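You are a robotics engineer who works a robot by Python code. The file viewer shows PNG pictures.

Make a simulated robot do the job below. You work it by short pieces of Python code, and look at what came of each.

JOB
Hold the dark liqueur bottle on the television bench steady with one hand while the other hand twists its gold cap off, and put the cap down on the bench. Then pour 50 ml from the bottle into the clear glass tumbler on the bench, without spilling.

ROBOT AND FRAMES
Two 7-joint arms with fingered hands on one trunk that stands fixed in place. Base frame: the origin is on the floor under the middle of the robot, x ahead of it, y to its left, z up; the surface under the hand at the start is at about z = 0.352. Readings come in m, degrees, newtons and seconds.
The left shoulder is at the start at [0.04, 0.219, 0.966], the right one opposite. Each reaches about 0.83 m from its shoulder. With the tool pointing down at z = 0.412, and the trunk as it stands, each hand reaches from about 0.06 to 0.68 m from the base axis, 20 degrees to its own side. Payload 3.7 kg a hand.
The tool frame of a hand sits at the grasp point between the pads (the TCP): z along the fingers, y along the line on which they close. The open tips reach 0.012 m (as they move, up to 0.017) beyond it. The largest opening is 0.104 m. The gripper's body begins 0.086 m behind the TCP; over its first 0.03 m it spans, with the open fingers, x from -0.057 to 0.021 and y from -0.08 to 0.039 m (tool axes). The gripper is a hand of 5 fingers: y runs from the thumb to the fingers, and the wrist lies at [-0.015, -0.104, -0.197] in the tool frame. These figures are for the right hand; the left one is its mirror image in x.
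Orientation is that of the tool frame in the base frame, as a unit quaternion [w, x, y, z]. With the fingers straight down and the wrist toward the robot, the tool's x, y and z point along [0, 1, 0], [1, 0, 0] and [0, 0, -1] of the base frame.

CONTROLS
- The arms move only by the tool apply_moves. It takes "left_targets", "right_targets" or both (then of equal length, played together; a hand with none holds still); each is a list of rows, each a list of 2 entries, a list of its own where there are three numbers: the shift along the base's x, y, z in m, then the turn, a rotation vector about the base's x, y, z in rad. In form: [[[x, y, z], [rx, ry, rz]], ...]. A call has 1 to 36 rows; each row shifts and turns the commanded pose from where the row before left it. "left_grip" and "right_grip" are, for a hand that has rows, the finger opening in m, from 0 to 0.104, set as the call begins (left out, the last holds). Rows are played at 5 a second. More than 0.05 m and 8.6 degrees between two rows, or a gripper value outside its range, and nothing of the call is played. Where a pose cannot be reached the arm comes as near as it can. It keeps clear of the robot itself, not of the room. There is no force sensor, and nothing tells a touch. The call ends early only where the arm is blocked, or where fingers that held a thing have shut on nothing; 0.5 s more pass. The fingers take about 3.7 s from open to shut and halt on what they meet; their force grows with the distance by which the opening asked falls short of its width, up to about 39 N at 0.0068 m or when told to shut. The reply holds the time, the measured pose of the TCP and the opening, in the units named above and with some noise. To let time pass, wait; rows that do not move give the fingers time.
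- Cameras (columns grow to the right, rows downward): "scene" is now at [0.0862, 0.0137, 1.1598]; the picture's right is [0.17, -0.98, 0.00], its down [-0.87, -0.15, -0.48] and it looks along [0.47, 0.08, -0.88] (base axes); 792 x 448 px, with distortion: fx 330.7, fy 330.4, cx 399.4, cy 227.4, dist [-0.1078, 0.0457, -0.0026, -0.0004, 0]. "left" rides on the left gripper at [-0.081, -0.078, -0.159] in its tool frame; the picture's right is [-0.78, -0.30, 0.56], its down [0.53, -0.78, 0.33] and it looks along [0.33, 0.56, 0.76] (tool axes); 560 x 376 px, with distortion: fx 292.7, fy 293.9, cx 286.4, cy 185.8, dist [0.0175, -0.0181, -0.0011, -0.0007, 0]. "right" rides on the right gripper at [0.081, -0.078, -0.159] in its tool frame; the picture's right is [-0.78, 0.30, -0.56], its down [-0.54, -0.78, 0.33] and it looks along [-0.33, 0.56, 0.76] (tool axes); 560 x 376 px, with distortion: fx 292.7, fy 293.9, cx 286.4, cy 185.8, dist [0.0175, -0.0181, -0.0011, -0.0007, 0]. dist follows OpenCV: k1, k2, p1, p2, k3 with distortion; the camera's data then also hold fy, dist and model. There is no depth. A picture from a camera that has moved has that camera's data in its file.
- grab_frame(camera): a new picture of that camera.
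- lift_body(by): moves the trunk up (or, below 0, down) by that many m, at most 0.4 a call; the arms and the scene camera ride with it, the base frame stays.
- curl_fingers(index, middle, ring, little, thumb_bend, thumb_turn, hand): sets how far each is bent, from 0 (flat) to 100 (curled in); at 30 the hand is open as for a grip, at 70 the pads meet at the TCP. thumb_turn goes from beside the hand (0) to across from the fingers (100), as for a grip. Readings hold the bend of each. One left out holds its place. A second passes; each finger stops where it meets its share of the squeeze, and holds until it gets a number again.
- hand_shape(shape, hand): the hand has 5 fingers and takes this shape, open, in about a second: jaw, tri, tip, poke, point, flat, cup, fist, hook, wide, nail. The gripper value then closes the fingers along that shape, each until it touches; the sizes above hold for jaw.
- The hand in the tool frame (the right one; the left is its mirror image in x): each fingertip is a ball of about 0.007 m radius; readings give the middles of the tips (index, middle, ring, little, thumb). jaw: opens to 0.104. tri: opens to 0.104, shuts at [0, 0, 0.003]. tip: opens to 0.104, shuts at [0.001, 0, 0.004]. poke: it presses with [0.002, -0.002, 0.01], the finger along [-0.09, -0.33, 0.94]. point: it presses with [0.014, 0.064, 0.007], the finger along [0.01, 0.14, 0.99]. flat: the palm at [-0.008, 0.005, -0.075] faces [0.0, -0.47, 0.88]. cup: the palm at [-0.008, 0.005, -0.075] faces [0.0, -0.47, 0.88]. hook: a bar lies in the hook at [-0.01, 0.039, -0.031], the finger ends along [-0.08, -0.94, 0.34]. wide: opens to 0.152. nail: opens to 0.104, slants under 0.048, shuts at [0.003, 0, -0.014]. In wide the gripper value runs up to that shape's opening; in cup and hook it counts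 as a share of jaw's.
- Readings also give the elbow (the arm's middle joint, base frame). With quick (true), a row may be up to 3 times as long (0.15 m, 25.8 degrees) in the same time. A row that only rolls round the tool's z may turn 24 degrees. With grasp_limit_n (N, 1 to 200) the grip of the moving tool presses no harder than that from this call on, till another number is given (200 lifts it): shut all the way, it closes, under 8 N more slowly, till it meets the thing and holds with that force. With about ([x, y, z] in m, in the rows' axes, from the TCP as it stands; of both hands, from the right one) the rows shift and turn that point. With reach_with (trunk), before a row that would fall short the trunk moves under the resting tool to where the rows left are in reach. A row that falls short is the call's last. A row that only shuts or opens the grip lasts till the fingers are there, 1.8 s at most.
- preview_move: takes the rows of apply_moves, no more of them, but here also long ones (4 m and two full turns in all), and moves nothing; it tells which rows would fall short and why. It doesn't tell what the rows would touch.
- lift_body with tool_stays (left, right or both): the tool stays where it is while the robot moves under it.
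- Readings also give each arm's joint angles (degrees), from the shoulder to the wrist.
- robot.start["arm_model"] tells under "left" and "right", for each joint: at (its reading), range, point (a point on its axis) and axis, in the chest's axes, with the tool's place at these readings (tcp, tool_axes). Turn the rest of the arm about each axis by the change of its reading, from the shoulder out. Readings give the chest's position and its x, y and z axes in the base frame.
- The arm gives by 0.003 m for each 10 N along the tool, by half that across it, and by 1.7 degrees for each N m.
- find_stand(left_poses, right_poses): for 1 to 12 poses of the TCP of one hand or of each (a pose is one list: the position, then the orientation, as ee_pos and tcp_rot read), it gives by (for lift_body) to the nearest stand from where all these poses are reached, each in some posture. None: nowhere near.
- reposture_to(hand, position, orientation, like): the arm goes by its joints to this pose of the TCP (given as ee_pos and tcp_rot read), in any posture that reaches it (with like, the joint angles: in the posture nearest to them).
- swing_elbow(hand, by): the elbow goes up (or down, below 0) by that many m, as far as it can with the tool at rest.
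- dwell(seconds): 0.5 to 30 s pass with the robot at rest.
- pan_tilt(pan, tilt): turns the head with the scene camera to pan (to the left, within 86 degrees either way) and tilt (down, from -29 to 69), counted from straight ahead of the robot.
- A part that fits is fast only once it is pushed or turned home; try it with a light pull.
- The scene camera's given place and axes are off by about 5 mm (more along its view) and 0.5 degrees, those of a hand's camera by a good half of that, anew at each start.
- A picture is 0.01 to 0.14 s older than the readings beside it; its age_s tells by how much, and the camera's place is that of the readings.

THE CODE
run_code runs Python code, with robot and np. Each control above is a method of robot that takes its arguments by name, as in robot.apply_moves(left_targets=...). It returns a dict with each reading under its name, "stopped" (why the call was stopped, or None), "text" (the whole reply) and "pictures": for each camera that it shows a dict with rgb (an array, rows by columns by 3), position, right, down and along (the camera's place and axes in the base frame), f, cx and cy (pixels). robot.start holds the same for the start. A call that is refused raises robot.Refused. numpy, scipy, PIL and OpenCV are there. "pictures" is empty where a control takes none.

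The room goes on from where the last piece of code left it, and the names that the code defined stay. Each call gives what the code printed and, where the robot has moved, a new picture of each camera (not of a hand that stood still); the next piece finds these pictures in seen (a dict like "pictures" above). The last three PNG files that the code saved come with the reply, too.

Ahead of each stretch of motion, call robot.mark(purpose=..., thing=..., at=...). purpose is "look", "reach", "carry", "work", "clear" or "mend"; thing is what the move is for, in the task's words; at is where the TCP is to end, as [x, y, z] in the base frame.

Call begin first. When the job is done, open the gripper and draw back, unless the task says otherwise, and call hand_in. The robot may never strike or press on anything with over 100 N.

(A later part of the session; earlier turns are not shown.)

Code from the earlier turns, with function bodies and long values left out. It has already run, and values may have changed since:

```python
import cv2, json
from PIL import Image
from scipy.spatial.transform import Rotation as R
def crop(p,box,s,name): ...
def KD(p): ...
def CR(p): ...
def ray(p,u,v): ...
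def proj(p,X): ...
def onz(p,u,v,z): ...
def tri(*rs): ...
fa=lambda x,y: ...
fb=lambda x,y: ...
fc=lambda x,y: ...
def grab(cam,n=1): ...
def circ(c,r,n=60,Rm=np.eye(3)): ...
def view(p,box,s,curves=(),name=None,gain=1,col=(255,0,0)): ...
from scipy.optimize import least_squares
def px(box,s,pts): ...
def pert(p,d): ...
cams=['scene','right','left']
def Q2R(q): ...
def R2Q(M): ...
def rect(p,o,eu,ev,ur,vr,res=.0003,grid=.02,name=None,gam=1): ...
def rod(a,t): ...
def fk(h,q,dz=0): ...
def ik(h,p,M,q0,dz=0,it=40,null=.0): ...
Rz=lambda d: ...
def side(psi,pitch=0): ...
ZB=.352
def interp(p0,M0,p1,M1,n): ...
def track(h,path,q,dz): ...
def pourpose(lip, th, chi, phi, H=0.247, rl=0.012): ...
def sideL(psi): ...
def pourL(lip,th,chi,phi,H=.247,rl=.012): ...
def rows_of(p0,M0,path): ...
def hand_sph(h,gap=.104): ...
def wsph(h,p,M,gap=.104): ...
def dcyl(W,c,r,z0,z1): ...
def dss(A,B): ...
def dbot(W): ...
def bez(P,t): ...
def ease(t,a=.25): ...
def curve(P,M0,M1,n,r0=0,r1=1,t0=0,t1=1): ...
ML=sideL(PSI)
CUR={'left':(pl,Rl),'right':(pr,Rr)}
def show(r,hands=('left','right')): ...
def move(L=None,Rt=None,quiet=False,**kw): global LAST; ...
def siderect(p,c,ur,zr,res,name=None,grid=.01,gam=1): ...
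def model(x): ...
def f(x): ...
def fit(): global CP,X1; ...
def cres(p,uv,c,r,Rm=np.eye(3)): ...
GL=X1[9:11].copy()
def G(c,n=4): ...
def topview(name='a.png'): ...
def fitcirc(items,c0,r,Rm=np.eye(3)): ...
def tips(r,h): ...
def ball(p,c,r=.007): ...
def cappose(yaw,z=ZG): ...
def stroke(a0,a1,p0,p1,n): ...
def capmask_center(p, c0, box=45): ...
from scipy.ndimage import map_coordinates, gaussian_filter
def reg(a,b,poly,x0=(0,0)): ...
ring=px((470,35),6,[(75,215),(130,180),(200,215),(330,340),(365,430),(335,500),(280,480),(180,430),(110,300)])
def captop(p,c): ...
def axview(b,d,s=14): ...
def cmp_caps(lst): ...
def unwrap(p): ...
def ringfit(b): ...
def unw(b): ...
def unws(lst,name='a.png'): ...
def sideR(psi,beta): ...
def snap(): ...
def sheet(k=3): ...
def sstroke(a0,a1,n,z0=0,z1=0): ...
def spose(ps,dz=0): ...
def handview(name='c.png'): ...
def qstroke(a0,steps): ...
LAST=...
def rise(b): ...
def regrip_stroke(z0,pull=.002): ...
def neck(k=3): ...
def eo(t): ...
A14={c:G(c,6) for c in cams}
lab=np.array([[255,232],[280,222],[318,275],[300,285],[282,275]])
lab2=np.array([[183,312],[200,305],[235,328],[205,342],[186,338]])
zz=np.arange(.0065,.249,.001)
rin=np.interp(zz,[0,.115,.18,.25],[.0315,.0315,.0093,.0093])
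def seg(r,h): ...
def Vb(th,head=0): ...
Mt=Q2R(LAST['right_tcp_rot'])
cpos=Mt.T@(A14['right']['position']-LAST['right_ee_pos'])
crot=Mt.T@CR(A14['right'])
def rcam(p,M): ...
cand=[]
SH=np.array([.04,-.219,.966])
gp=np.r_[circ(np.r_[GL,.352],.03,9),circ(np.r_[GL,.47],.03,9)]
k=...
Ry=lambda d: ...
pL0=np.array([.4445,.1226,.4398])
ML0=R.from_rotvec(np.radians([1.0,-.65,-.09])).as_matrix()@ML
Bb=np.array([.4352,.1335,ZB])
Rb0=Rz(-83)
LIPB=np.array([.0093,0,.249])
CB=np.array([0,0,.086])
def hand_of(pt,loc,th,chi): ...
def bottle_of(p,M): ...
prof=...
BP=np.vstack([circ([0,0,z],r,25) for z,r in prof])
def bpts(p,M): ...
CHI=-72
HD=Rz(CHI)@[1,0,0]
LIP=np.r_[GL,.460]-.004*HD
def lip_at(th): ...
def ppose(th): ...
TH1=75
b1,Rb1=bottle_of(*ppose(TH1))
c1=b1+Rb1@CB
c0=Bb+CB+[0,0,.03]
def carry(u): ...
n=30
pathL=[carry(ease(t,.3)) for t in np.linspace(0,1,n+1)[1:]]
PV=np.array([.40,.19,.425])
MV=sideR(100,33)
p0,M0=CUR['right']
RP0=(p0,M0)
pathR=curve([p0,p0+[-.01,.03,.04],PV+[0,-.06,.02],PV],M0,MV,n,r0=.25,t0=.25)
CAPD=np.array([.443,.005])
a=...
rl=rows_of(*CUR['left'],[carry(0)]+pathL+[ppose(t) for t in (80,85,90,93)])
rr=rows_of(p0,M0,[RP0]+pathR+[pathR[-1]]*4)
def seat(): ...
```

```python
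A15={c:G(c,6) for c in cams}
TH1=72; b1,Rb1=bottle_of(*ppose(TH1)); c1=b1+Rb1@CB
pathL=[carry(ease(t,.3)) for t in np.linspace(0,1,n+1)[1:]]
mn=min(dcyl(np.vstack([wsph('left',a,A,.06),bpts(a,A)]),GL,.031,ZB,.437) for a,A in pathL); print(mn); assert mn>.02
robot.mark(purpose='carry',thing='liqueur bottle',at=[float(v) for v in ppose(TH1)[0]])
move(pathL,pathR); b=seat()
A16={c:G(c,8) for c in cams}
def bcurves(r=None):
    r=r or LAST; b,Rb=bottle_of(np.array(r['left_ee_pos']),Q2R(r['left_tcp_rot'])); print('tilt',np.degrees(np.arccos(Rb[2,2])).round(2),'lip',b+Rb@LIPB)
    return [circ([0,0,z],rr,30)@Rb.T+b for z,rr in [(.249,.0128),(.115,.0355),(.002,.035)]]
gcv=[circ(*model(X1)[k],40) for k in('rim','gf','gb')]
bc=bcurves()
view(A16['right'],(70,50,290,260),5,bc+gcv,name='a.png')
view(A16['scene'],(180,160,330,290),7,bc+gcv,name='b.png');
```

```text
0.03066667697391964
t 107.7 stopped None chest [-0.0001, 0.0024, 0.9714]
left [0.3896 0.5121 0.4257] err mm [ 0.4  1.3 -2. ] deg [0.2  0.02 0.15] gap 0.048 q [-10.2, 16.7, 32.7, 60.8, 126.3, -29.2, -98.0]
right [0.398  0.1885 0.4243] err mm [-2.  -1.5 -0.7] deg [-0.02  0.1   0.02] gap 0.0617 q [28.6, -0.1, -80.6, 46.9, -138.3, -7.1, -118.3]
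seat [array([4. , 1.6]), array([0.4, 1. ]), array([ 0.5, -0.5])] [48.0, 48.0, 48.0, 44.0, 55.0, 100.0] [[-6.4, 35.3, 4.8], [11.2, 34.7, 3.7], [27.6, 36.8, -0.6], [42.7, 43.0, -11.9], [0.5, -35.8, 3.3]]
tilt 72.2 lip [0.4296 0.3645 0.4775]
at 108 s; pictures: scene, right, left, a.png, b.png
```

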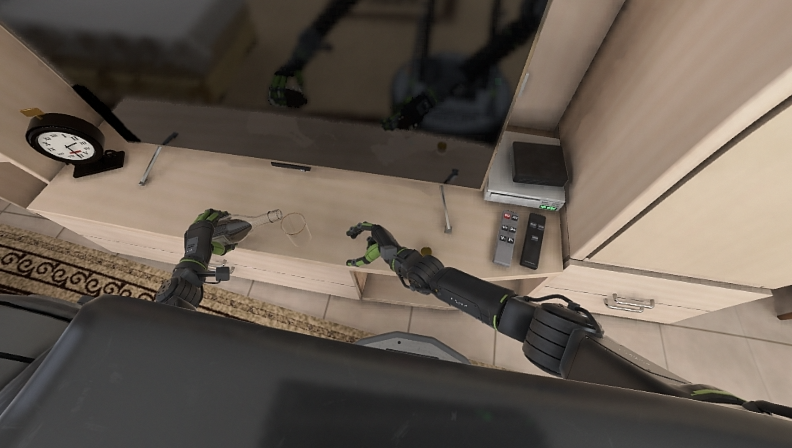

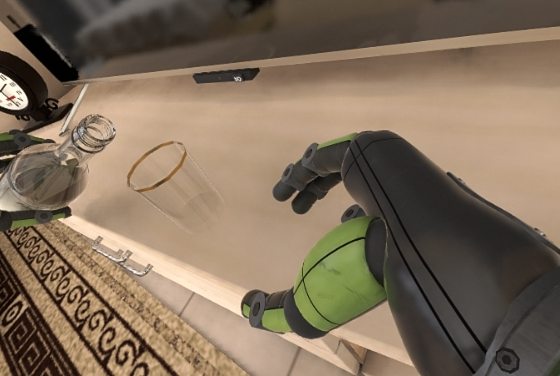

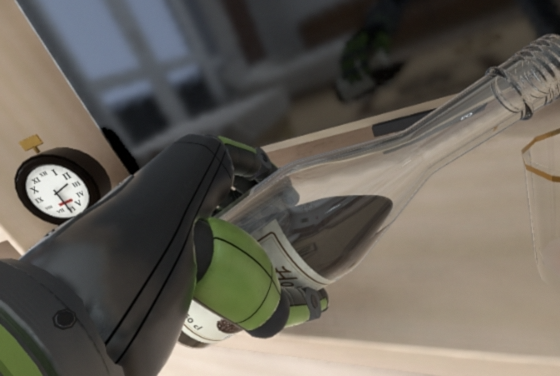

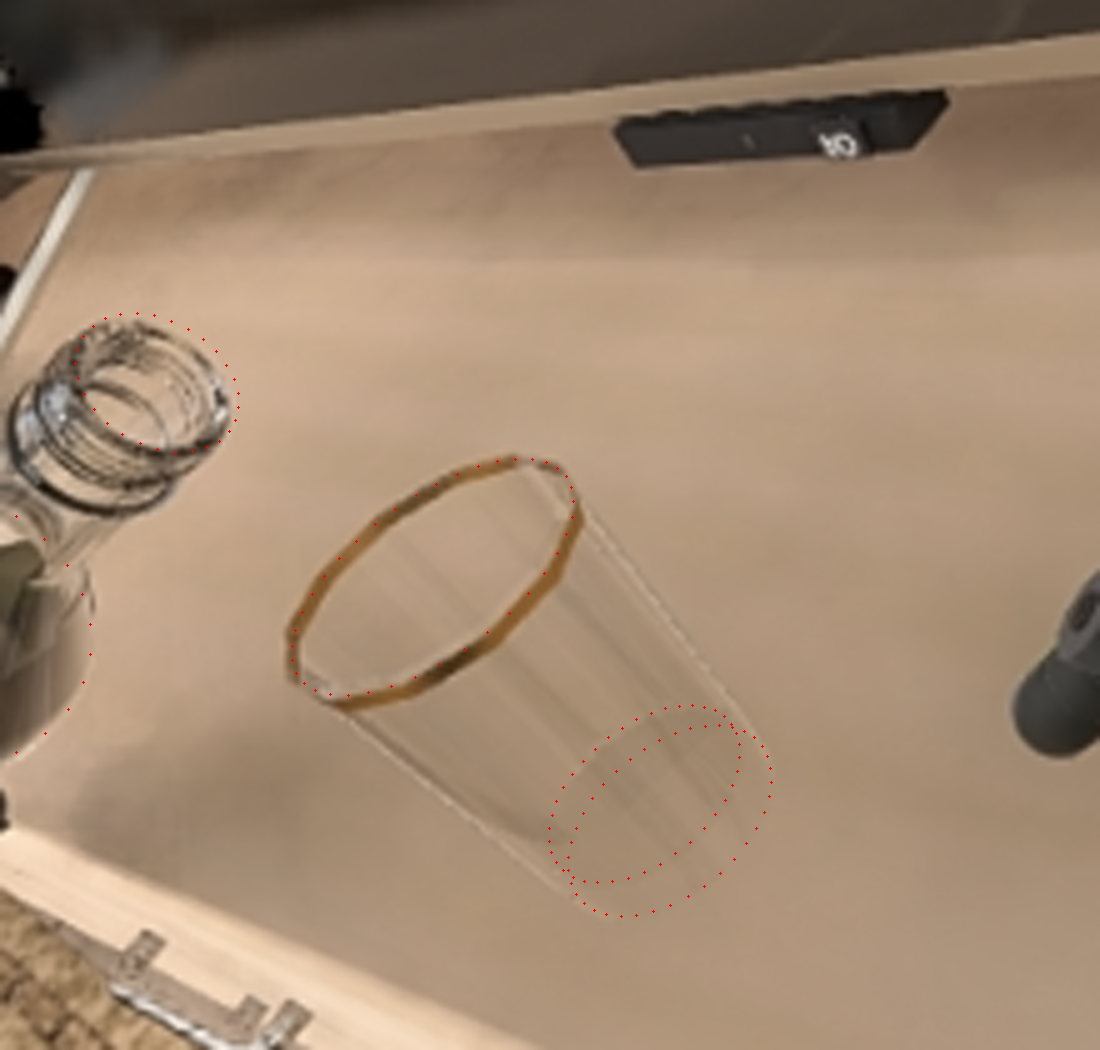

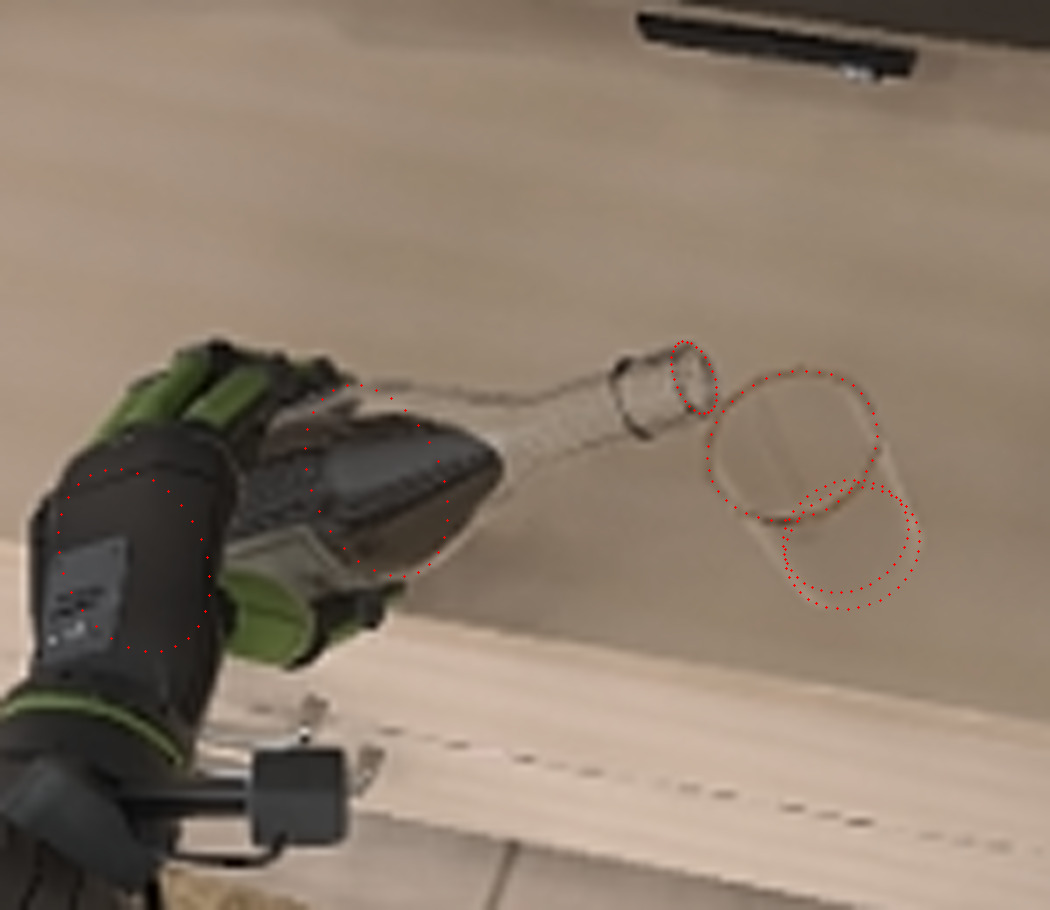

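```python
tg,e=tri(ray(A16['scene'],*px((180,160),7,[(503,462)])[0]),ray(A16['left'],392,204))
b,Rb=bottle_of(np.array(LAST['left_ee_pos']),Q2R(LAST['left_tcp_rot'])); loc=(tg-b)@Rb; print('tongue',tg,e,loc)
lipz=(b+Rb@LIPB)[2]; print('V',Vb(72.3,tg[2]-lipz), 'by length',Vb(72.3,(Rb@(np.array([np.interp(loc[2],zz,rin),0,loc[2]])-LIPB))[2]))
REF=G('right',12); REFS=G('scene',8)
def gridview(p,name,gain=1):
    q=dict(p)
    if gain!=1: q['rgb']=np.clip((p['rgbf']-p['rgbf'][170:230,150:220].mean((0,1)))*gain+128,0,255).astype(np.uint8)
    return siderect(q,GL,(-.045,.045),(-.03,.12),.00016,name)
view(REF,(115,130,235,245),9,name='a.png',gain=5)
view(REF,(115,130,235,245),9,gcv,name='b.png',gain=5)
view(A16['left'],(240,120,440,300),5,name='c.png');
```

```text
tongue [0.4075 0.4496 0.4361] [np.float64(0.0018643438213515023), np.float64(0.0018643438213514917)] [0.0219 0.0054 0.1529]
V 229.63790714055565 by length 254.56162239817453
at 108 s; pictures: a.png, b.png, c.png
```

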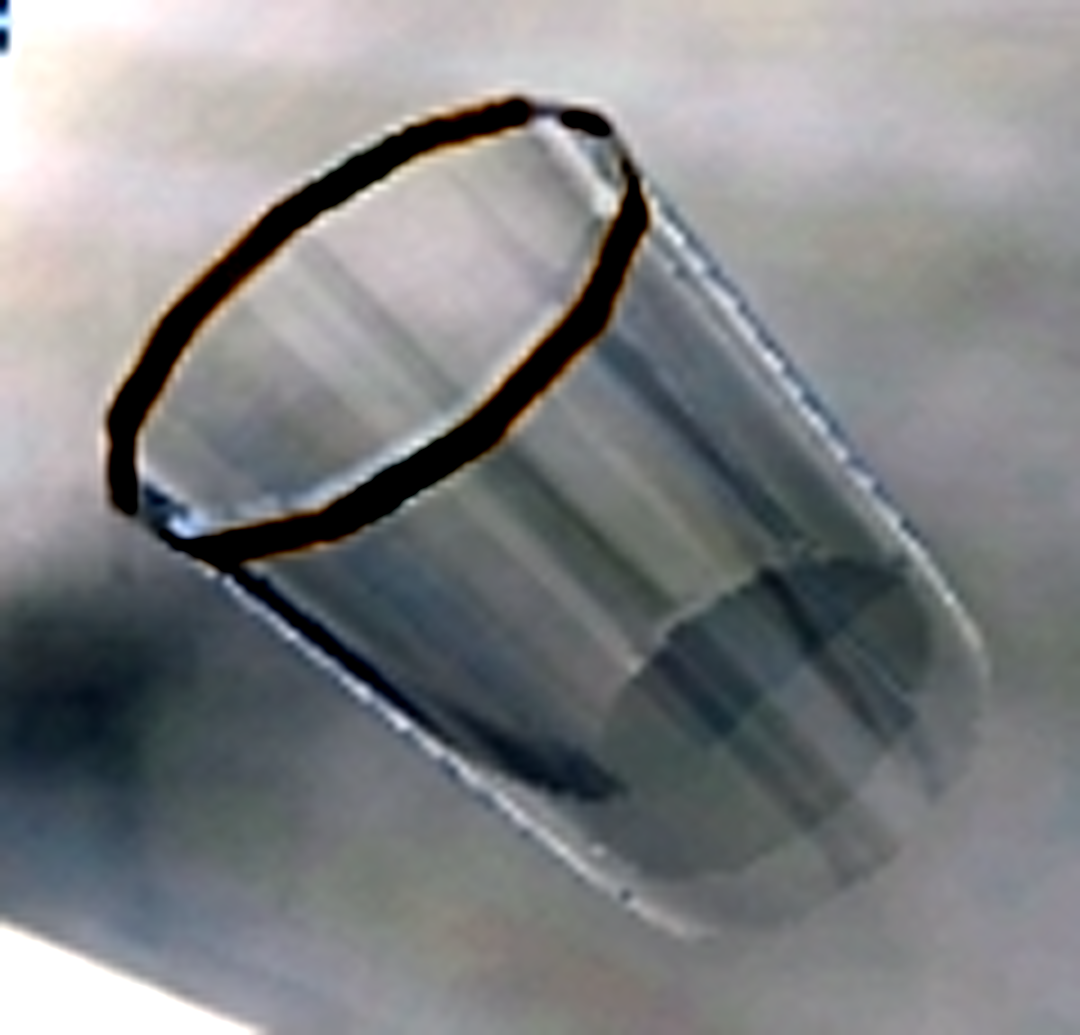

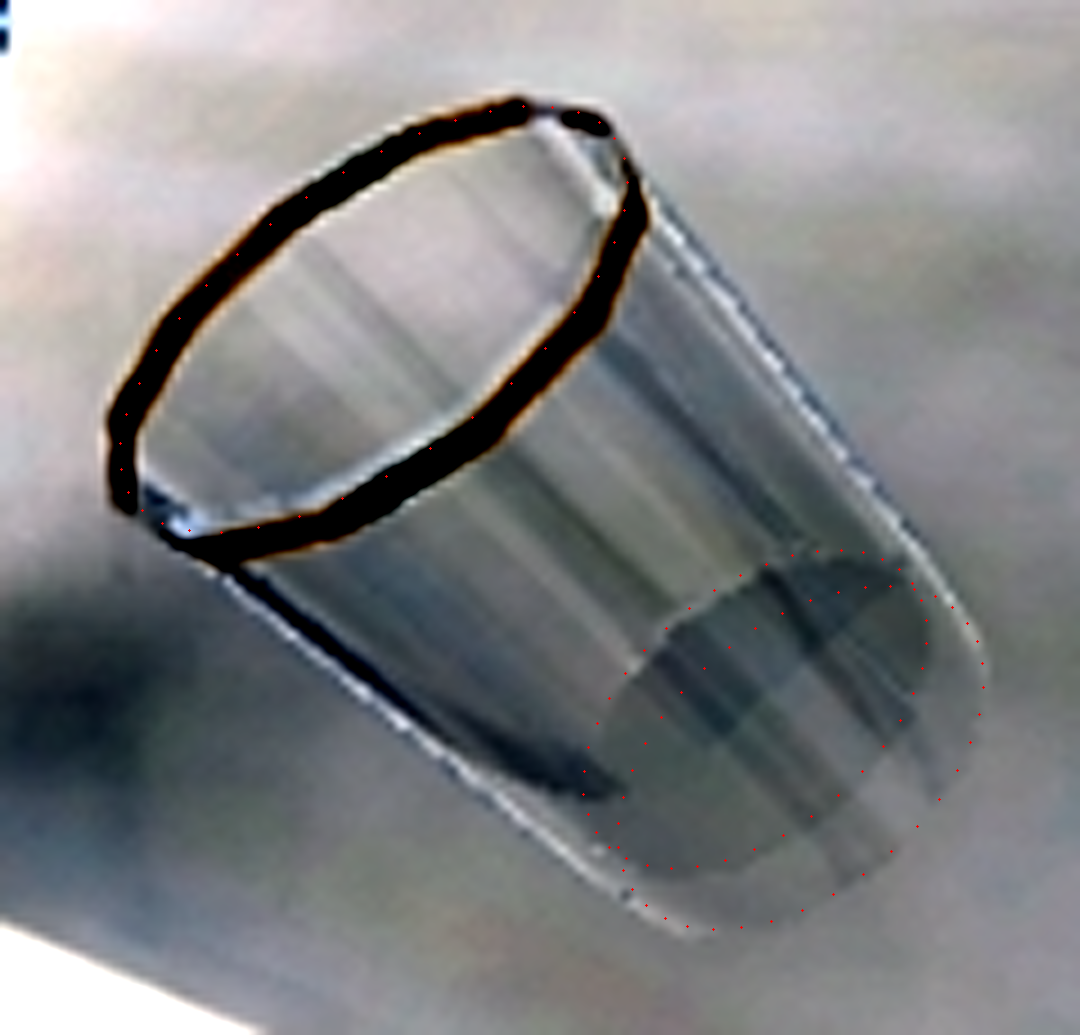

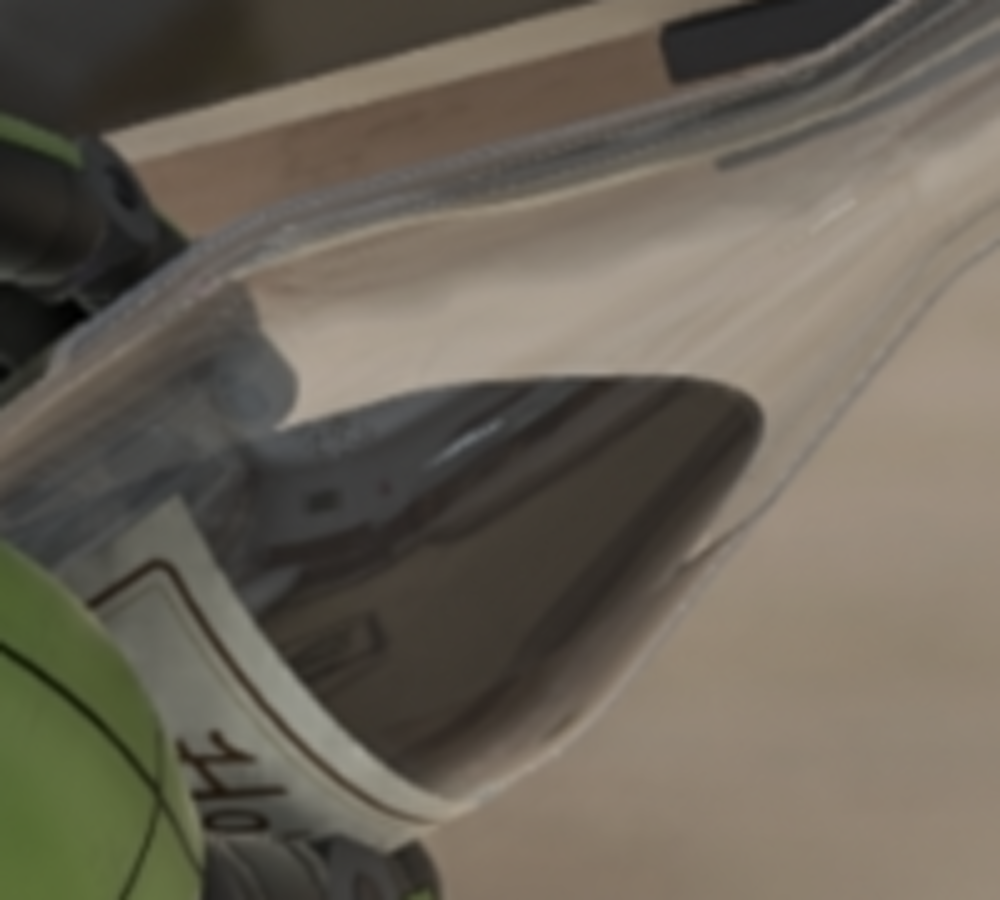

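```python
BX=(115,130)
uvf=px(BX,9,[(600,725),(640,662),(700,605),(770,570),(850,558),(905,572),(932,630),(915,700),(820,812),(750,858),(680,878),(625,865)])
uvr=px(BX,9,[(122,450),(160,350),(240,260),(350,180),(470,120),(570,120),(632,200),(610,280),(540,375),(420,470),(280,540)])
s=least_squares(lambda x:np.r_[cres(REF,uvf,[x[0],x[1],x[2]],x[3]),cres(REF,uvr,[x[0],x[1],x[4]],x[5]),(x[4]-.4364)/.002,(x[1]-.3481)/.002],[.4337,.348,.3633,.0245,.4364,.0308],x_scale=.001); print(s.x,np.abs(s.fun).max())
GC=s.x[:2]; ZF=s.x[2]; RF=s.x[3]; SL=.06
def Vg(h): r1=RF+SL*h; return np.pi*h*(RF*RF+RF*r1+r1*r1)/3*1e6
a0=np.arctan2(*(GC-REF['position'][:2])[::-1]); HS=np.arange(-.006,.05,.0001); AZ=a0+np.radians(np.arange(-55,56,5))
XX=np.array([[[GC[0]+(RF+SL*h)*np.cos(a),GC[1]+(RF+SL*h)*np.sin(a),ZF+h] for h in HS] for a in AZ]); UV=proj(REF,XX.reshape(-1,3)).reshape(len(AZ),len(HS),2)
g0=REF['rgbf'].mean(2); P0g=map_coordinates(g0,[UV[...,1],UV[...,0]],order=1)
def level(rgb):
    g=rgb.astype(np.float32).mean(2); k=g[100:130,200:260].mean()/g0[100:130,200:260].mean()
    q=map_coordinates(g,[UV[...,1],UV[...,0]],order=1)/P0g/k; lo=np.median(q[:,:30])
    if lo>.9: return 0.,0.,lo
    hs=[HS[np.argmax(row>(1+lo)/2)] for row in q]; h=max(0,float(np.median(hs))); return h,Vg(h),lo
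print(level(REF['rgb']),[(h,round(Vg(h/1000),1)) for h in (20,23,24,25,26,27)])
LIP=LIP+[.002,-.001,0]
robot.mark(purpose='work',thing='pour 50 ml into the tumbler',at=[float(v) for v in ppose(87)[0]])
TH=83.5
move([ppose(72+(TH-72)*ease(t,.35)) for t in np.linspace(0,1,13)[1:]]); b=seat(); bc=bcurves()
def pv3():
    a=G('right',2); view(a,(70,90,250,245),6,name='a.png'); view(G('scene',2),(200,170,330,270),7,name='b.png'); view(G('left',2),(340,10,560,260),4,name='c.png'); print('level',level(a['rgb']))
pv3()
```

```text
[0.4331 0.3477 0.363  0.0246 0.4356 0.0313] 0.6033691612169378
(0.0, 0.0, np.float64(1.0002053886082825)) [(20, np.float64(40.0)), (23, np.float64(46.3)), (24, np.float64(48.4)), (25, np.float64(50.6)), (26, np.float64(52.7)), (27, np.float64(54.9))]
t 110.5 stopped None chest [-0.0001, 0.0023, 0.9714]
left [0.3934 0.5063 0.4378] err mm [ 0.8  0.9 -1.3] deg [-0.14  0.3   0.1 ] gap 0.0474 q [-13.2, 14.6, 30.3, 70.6, 119.5, -19.8, -100.1]
right [0.3979 0.1885 0.4243] err mm [-2.1 -1.5 -0.7] deg [-0.02  0.1   0.02] gap 0.0617 q [28.6, -0.1, -80.6, 46.9, -138.3, -7.1, -118.3]
seat [array([-4.6, -7.4]), array([ 2.9, -1.8]), array([3.8, 3.4])] [48.0, 49.0, 49.0, 45.0, 55.0, 99.0] [[-4.6, 35.7, 4.4], [11.9, 35.5, 4.2], [28.8, 36.2, -0.1], [43.2, 41.3, -11.7], [-1.7, -35.8, 3.0]]
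tilt 83.46 lip [0.4357 0.3519 0.4588]
level (0.0, 0.0, np.float64(1.0191006649208183))
at 111 s; pictures: scene, left, a.png, b.png, c.png
```

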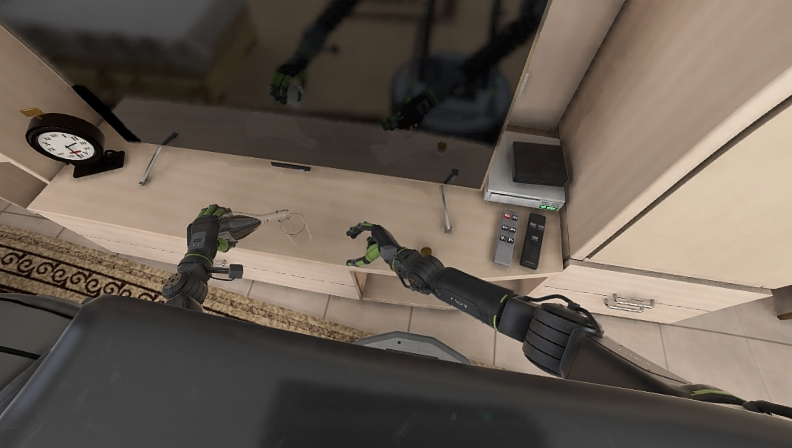

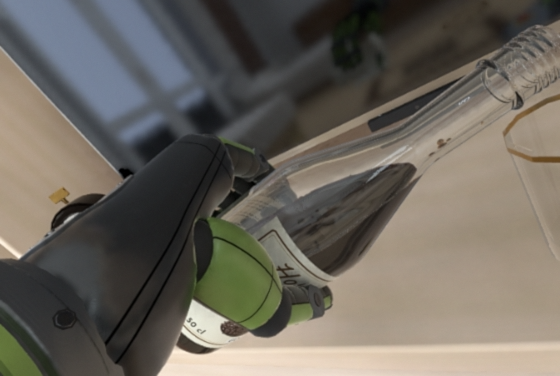

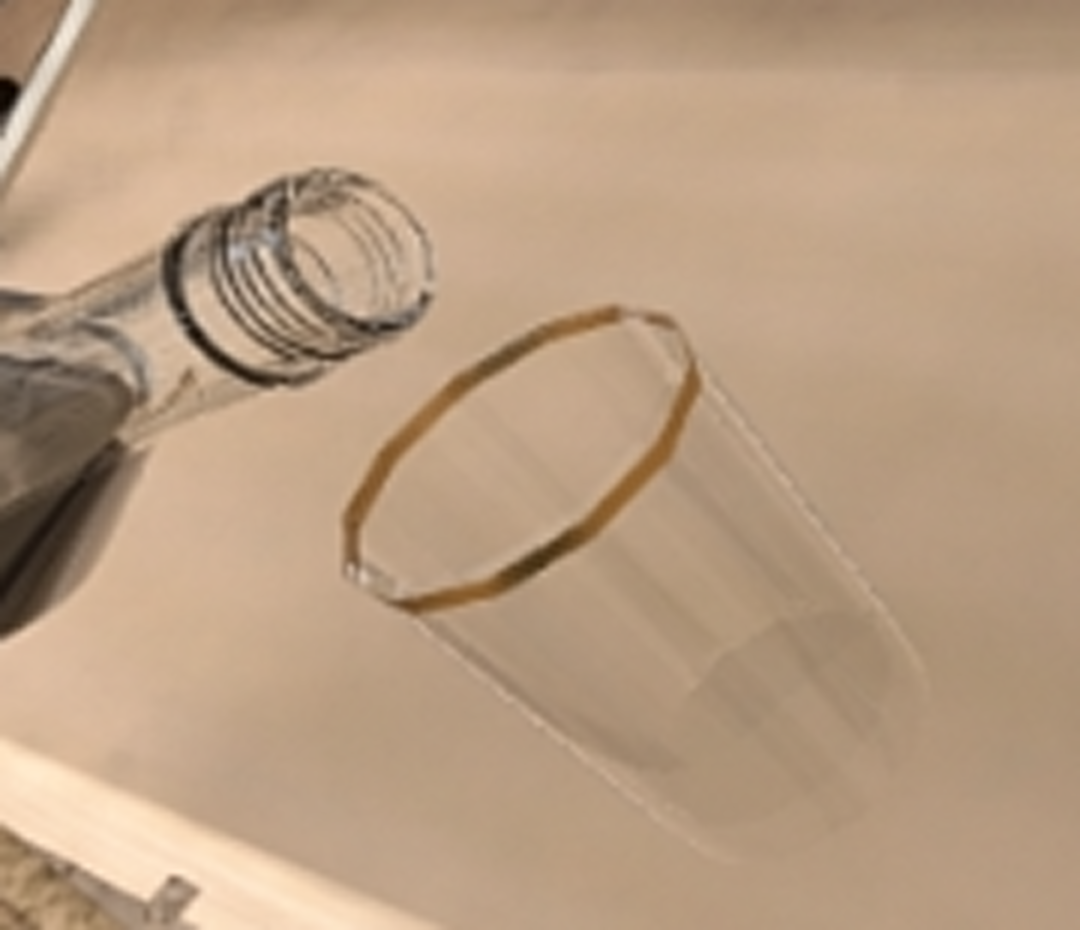

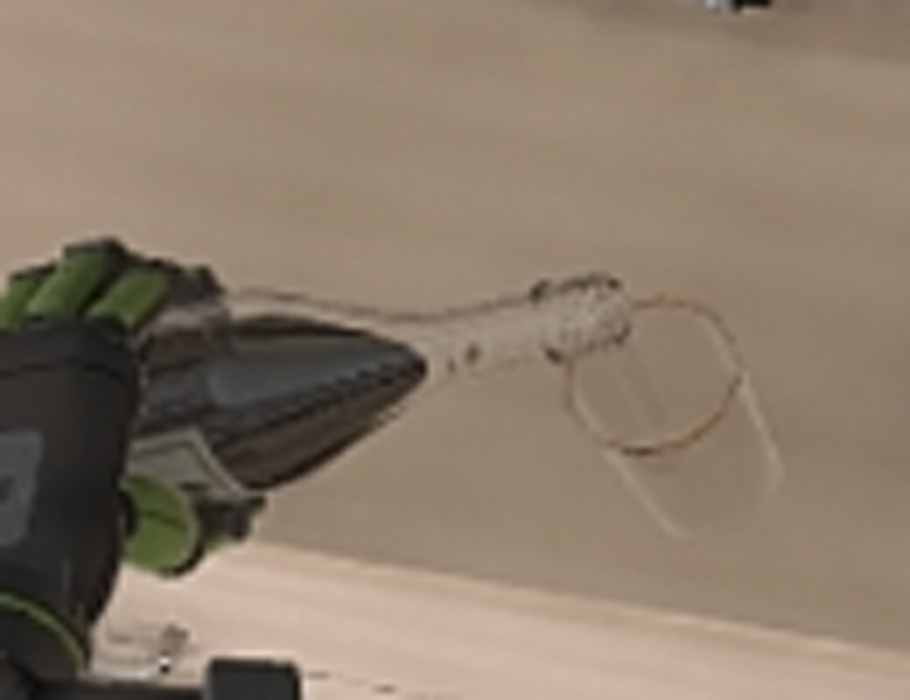

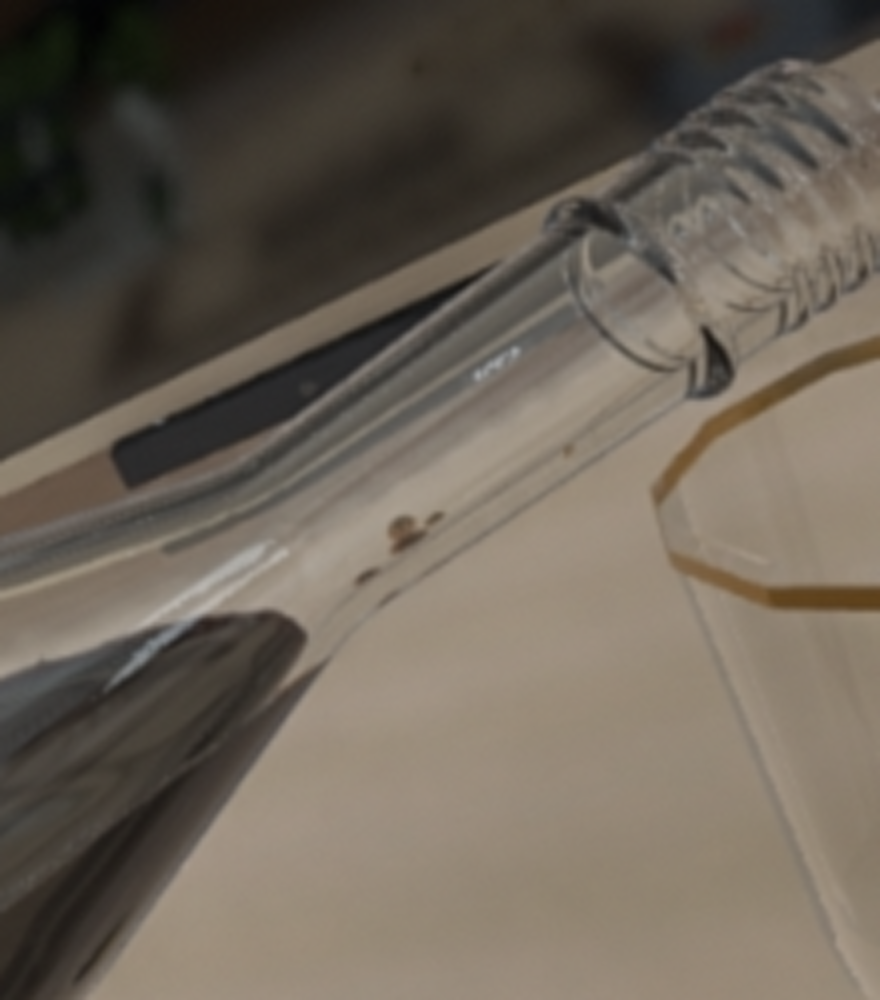

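```python
b=seat()
A17={c:G(c,6) for c in cams}
m_r=px((70,90),6,[(360,250)])[0]; m_s=px((200,170),7,[(614,310)])[0]
mouth,e=tri(ray(A17['right'],*m_r),ray(A17['scene'],*m_s))
ringc,e2=tri(ray(A17['right'],*px((70,90),6,[(250,298)])[0]),ray(A17['scene'],*px((200,170),7,[(549,323)])[0]),ray(A17['left'],*px((340,10),4,[(640,297)])[0]))
bb,Rb=bottle_of(np.array(LAST['left_ee_pos']),Q2R(LAST['left_tcp_rot']))
print(mouth,e,(mouth-bb)@Rb); print(ringc,e2,(ringc-bb)@Rb)
bc=bcurves()
view(A17['right'],(0,80,250,245),4,bc+gcv,name='a.png')
view(A17['scene'],(180,160,330,290),7,bc+gcv,name='b.png');
Image.fromarray(((A16['left']['rgbf']*[1,0,0]+A17['left']['rgbf']*[0,1,1])).astype(np.uint8)).resize((1400,940),Image.BICUBIC).save('c.png')
```

```text
seat [array([-4.6, -7.5]), array([ 2.9, -1.8]), array([3.8, 3.4])] [48.0, 49.0, 49.0, 45.0, 55.0, 99.0] [[-4.6, 35.7, 4.4], [11.9, 35.5, 4.2], [28.8, 36.2, -0.1], [43.2, 41.3, -11.7], [-1.7, -35.8, 3.0]]
[0.4385 0.3532 0.4726] [np.float64(8.196833054777524e-06), np.float64(8.196833054872357e-06)] [-0.0044  0.003   0.2502]
[0.4296 0.3754 0.4694] [np.float64(0.0009608220845129093), np.float64(0.0014075882107756586), np.float64(0.001501501114345263)] [-0.004   0.0014  0.2262]
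tilt 83.46 lip [0.4357 0.3519 0.4588]
at 111 s; pictures: a.png, b.png, c.png
```

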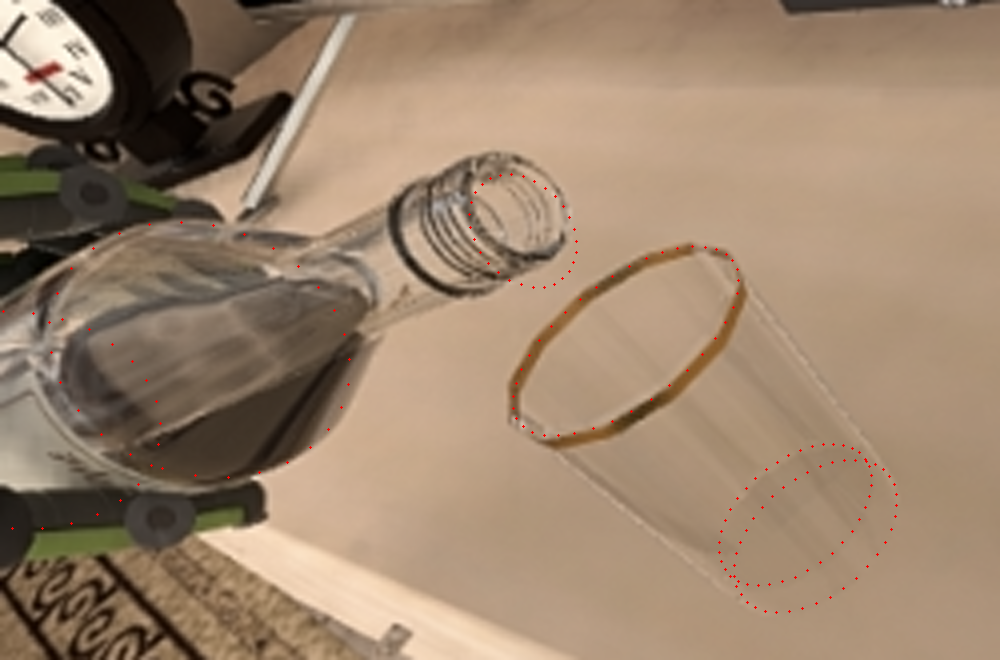

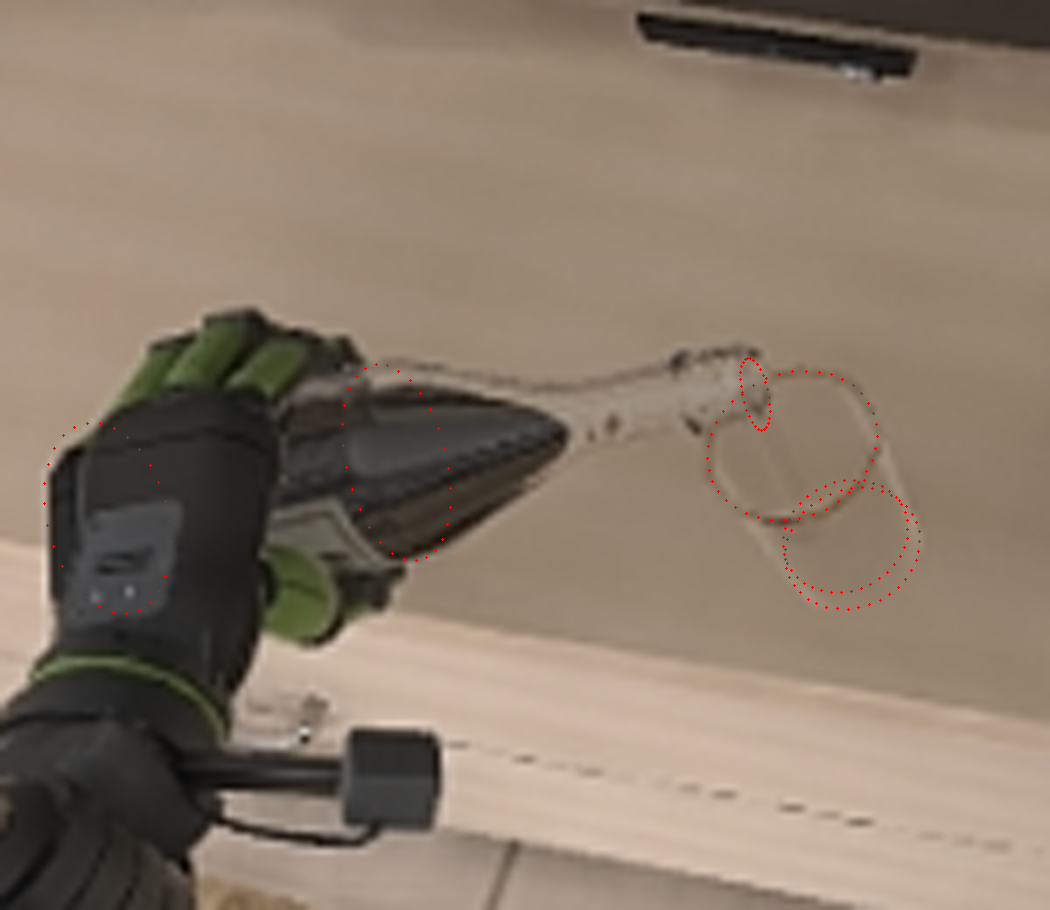

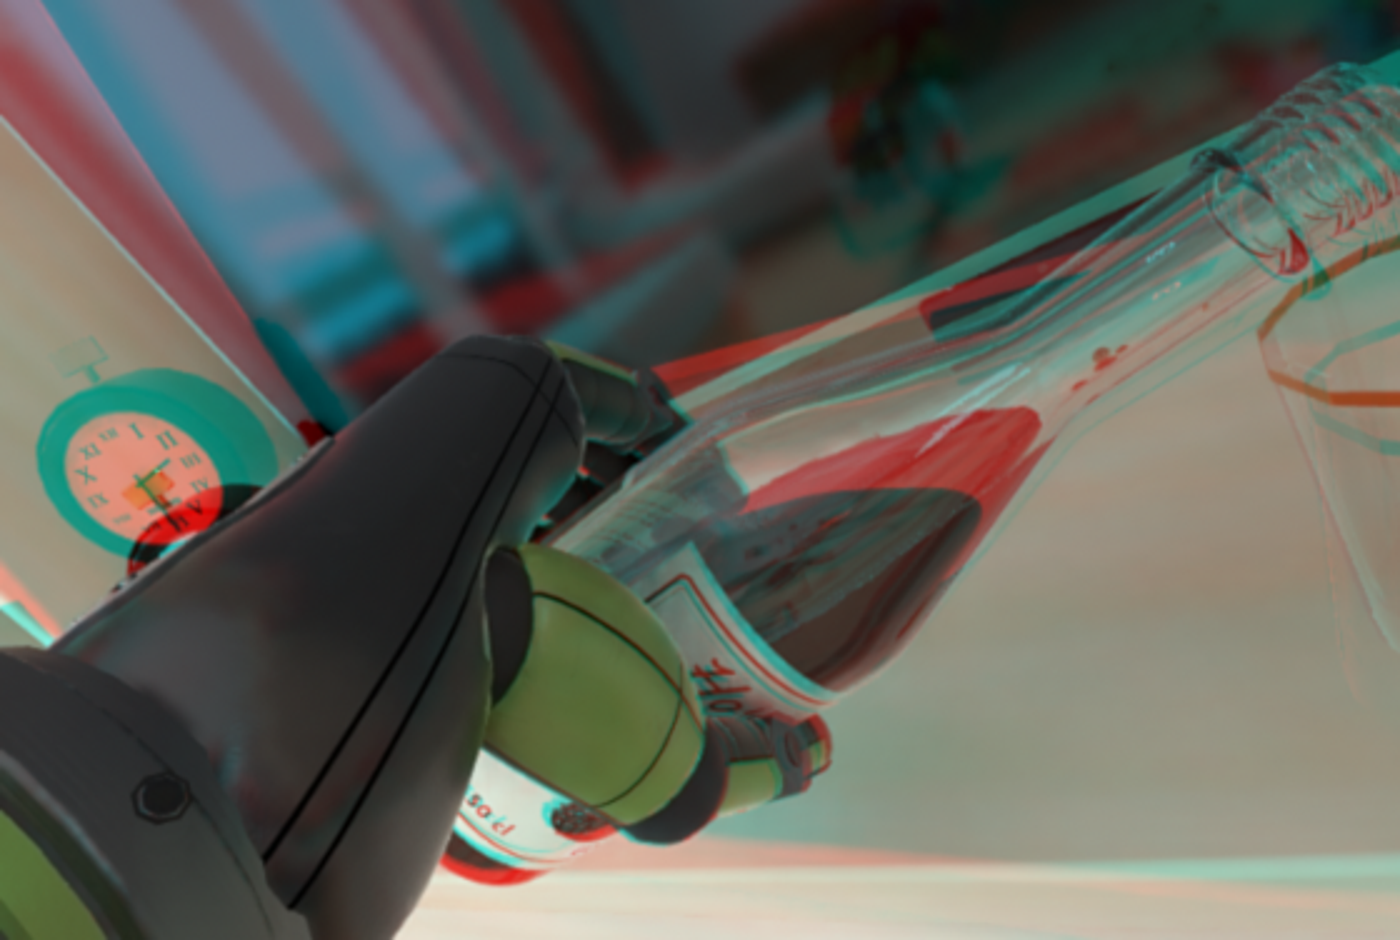

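```python
HIST=[]; FR=[]
def read():
    rgb=robot.grab_frame(camera='right')['pictures']['right']['rgb']; h,V,lo=level(rgb)
    _,Rb=bottle_of(np.array(LAST['left_ee_pos']),Q2R(LAST['left_tcp_rot']))
    HIST.append((LAST['t'],TH,np.degrees(np.arccos(Rb[2,2])),h*1000,V,lo)); FR.append((rgb,LAST['pictures'].get('left',{}).get('rgb'))); return V,lo
def tilt(to,n):
    global TH
    a=TH; TH=to; return move([ppose(a+(to-a)*t) for t in np.linspace(0,1,n+1)[1:]],quiet=True)
dL=np.array([-.004,0,-.002]); LIP=LIP+dL
path=[]
for t in np.linspace(0,1,8)[1:]:
    u=ease(t,.35); p,M=ppose(83.5+2.6*u); path.append((p-dL*(1-u),M))
move(path,quiet=True); TH=86.1
V,lo=read()
while lo>.9 and TH<88.2:
    tilt(TH+.4,2); V,lo=read()
if V>22: tilt(TH-3,3); read()
print(np.array(HIST).round(2))
Image.fromarray(np.hstack([f[1][10:260,380:560] for f in FR[-6:]])).resize((min(6,len(FR))*270,375)).save('d.png')
a=G('right',1); view(a,(70,90,250,245),6,name='a.png'); print(level(a['rgb']))
```

```text
[[112.7   86.1   85.87   0.     0.     1.02]
 [113.3   86.5   86.24   0.     0.     1.02]
 [114.    86.9   87.04   0.     0.     1.03]
 [114.7   87.3   87.33   0.     0.     1.03]
 [115.2   87.7   87.31   0.     0.     1.03]
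 [116.1   88.1   87.81   0.     0.     1.03]
 [116.7   88.5   88.31   0.     0.     1.03]]
Traceback (most recent call last):
  File "code59", line 20, in <module>
    Image.fromarray(np.hstack([f[1][10:260,380:560] for f in FR[-6:]])).resize((min(6,len(FR))*270,375)).save('d.png')
                               ~~~~^^^^^^^^^^^^^^^^
TypeError: 'NoneType' object is not subscriptable
at 117 s; pictures: scene, left
```

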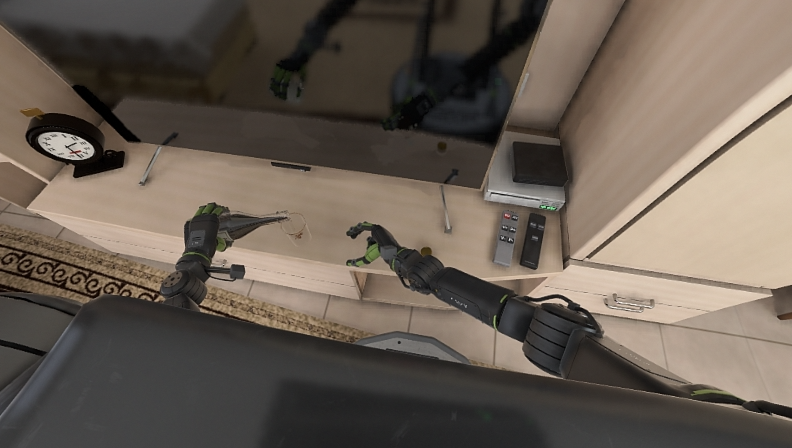

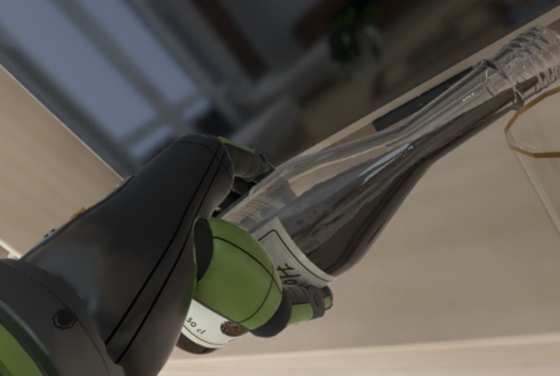

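```python
V,lo=read(); print(HIST[-1])
if V>30: tilt(TH-3,3); read()
Image.fromarray(np.hstack([cv2.resize(f[0][100:245,100:240],None,fx=3.5,fy=3.5,interpolation=cv2.INTER_CUBIC) for f in FR[-3:]])).save('a.png')
```

```text
(116.7, 88.50000000000003, np.float64(88.3091317185194), 0, np.float64(0.0), np.float64(0.4161685408525614))
at 121 s; pictures: a.png
```

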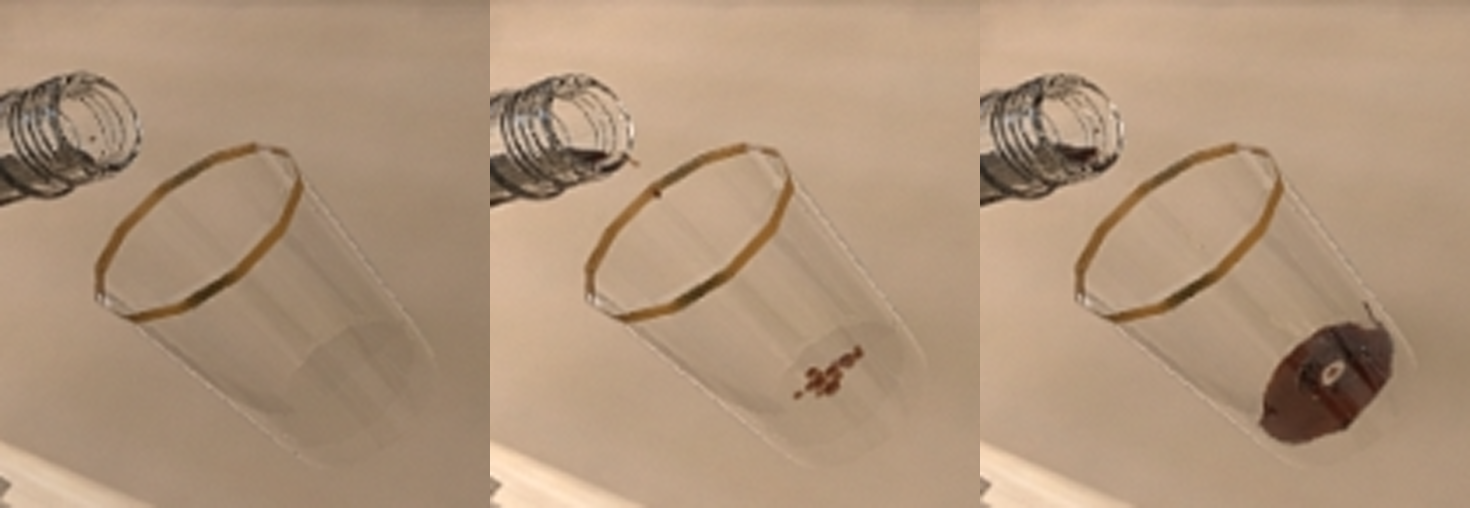

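```python
def wait(s=.5):
    global LAST
    LAST=robot.dwell(seconds=s)
k0=len(HIST)
tilt(89.1,2); read(); tilt(89.6,2); V,lo=read()
for i in range(4):
    if V>32: tilt(TH-3,3); read(); break
    wait(); V,lo=read()
print(np.array(HIST[k0:]).round(2))
def strip(fr): Image.fromarray(np.hstack([cv2.resize(f[0][100:245,100:240],None,fx=3.5,fy=3.5,interpolation=cv2.INTER_CUBIC) for f in fr])).save('a.png')
strip(FR[-5::2])
```

```text
[[124.9   89.1   88.91   4.     7.69   0.37]
 [125.7   89.6   89.6    6.6   12.78   0.34]
 [126.2   89.6   89.56   9.2   17.92   0.34]
 [126.8   89.6   89.56  10.9   21.32   0.35]
 [127.3   89.6   89.56  12.5   24.54   0.34]
 [127.8   89.6   89.56  13.7   26.98   0.36]]
at 128 s; pictures: scene, a.png
```

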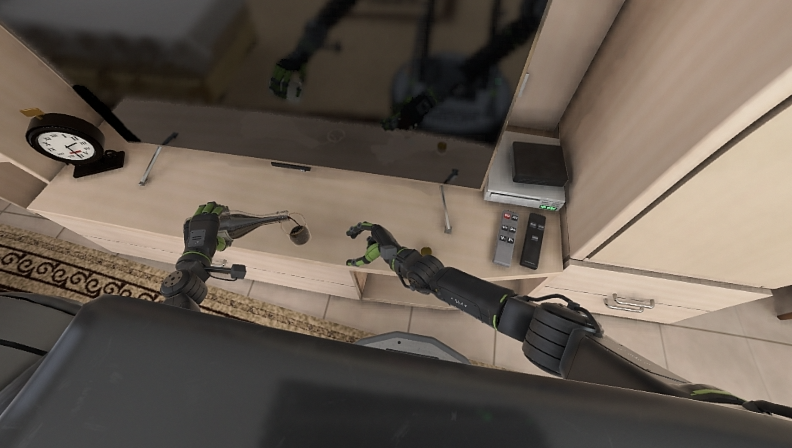

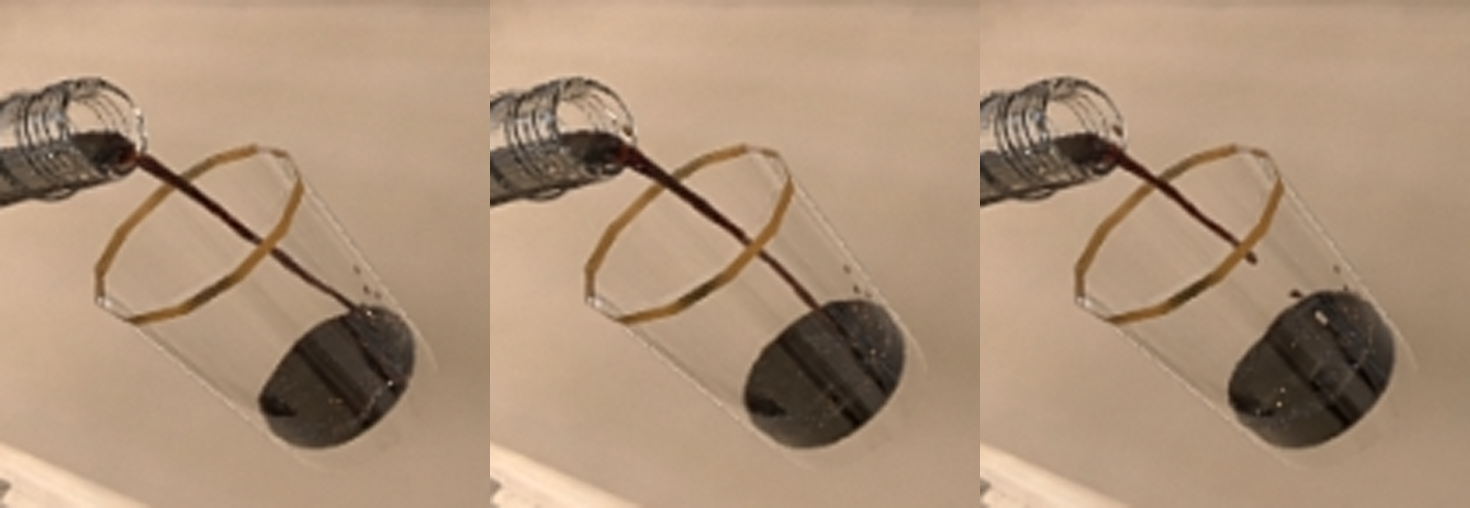

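```python
mk=np.zeros(g0.shape,bool); mk[168:196,124:150]=1; mk[138:160,165:190]=1
gs0=gaussian_filter(g0,1.); gy,gx=np.gradient(gs0); ys,xs=np.nonzero(mk); JP=np.linalg.pinv(np.c_[gx[mk],gy[mk],gs0[mk],np.ones(mk.sum())])
def shift(g):
    gs=cv2.GaussianBlur(g,(0,0),1.); d=np.zeros(2)
    for i in range(5): d-=(JP@(map_coordinates(gs,[ys+d[1],xs+d[0]],order=1)-gs0[mk]))[:2]
    return np.clip(d,-3,3)
def level(rgb):
    global SHF
    g=rgb.astype(np.float32).mean(2); k=g[100:130,200:260].mean()/g0[100:130,200:260].mean(); SHF=d=shift(g)
    q=map_coordinates(g,[UV[...,1]+d[1],UV[...,0]+d[0]],order=1)/P0g/k; lo=np.median(q[:,:30])
    if lo>.9: return 0.,0.,lo
    hs=[HS[len(row)-1-np.argmax(row[::-1]<(1+lo)/2)] for row in q]; h=max(0,float(np.percentile(hs,45))); 
    h2=float(np.median([HS[np.argmax(row>(1+lo)/2)] for row in q]))
    if abs(h-h2)>.0015: h=h2
    return h,Vg(h),lo
k0=len(HIST); V,lo=read(); print(SHF); since=0; Vp=V
while V<48.6 and len(HIST)-k0<25:
    rate=(V-Vp)/.55; Vp=V
    if (since>=2 or len(HIST)-k0==1) and rate<1.6 and V<46.5 or since>=4 and rate<.8: tilt(TH+(.3 if V<42 else .15),1); since=0
    else: wait(); since+=1
    V,lo=read()
move([ppose(TH-d) for d in (1.5,3.5,5.5,7,7.6)],quiet=True); TH-=7.6; read()
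print(np.array(HIST[k0:]).round(2),SHF); strip([FR[k0],FR[-2],FR[-1]])
```

```text
[0.0457 0.2646]
[[127.8   89.6   89.56  20.69  41.43   0.36]
 [132.4   89.9   90.07  19.59  39.13   0.34]
 [132.9   89.9   90.07  21.69  43.54   0.37]
 [133.4   89.9   90.07  22.99  46.29   0.35]
 [133.9   89.9   90.07  23.4   47.16   0.34]
 [134.5   89.9   90.07  24.4   49.3    0.36]
 [136.    82.3   82.2   25.29  51.2    0.33]] [0.013  0.2002]
at 136 s; pictures: scene, left, a.png
```

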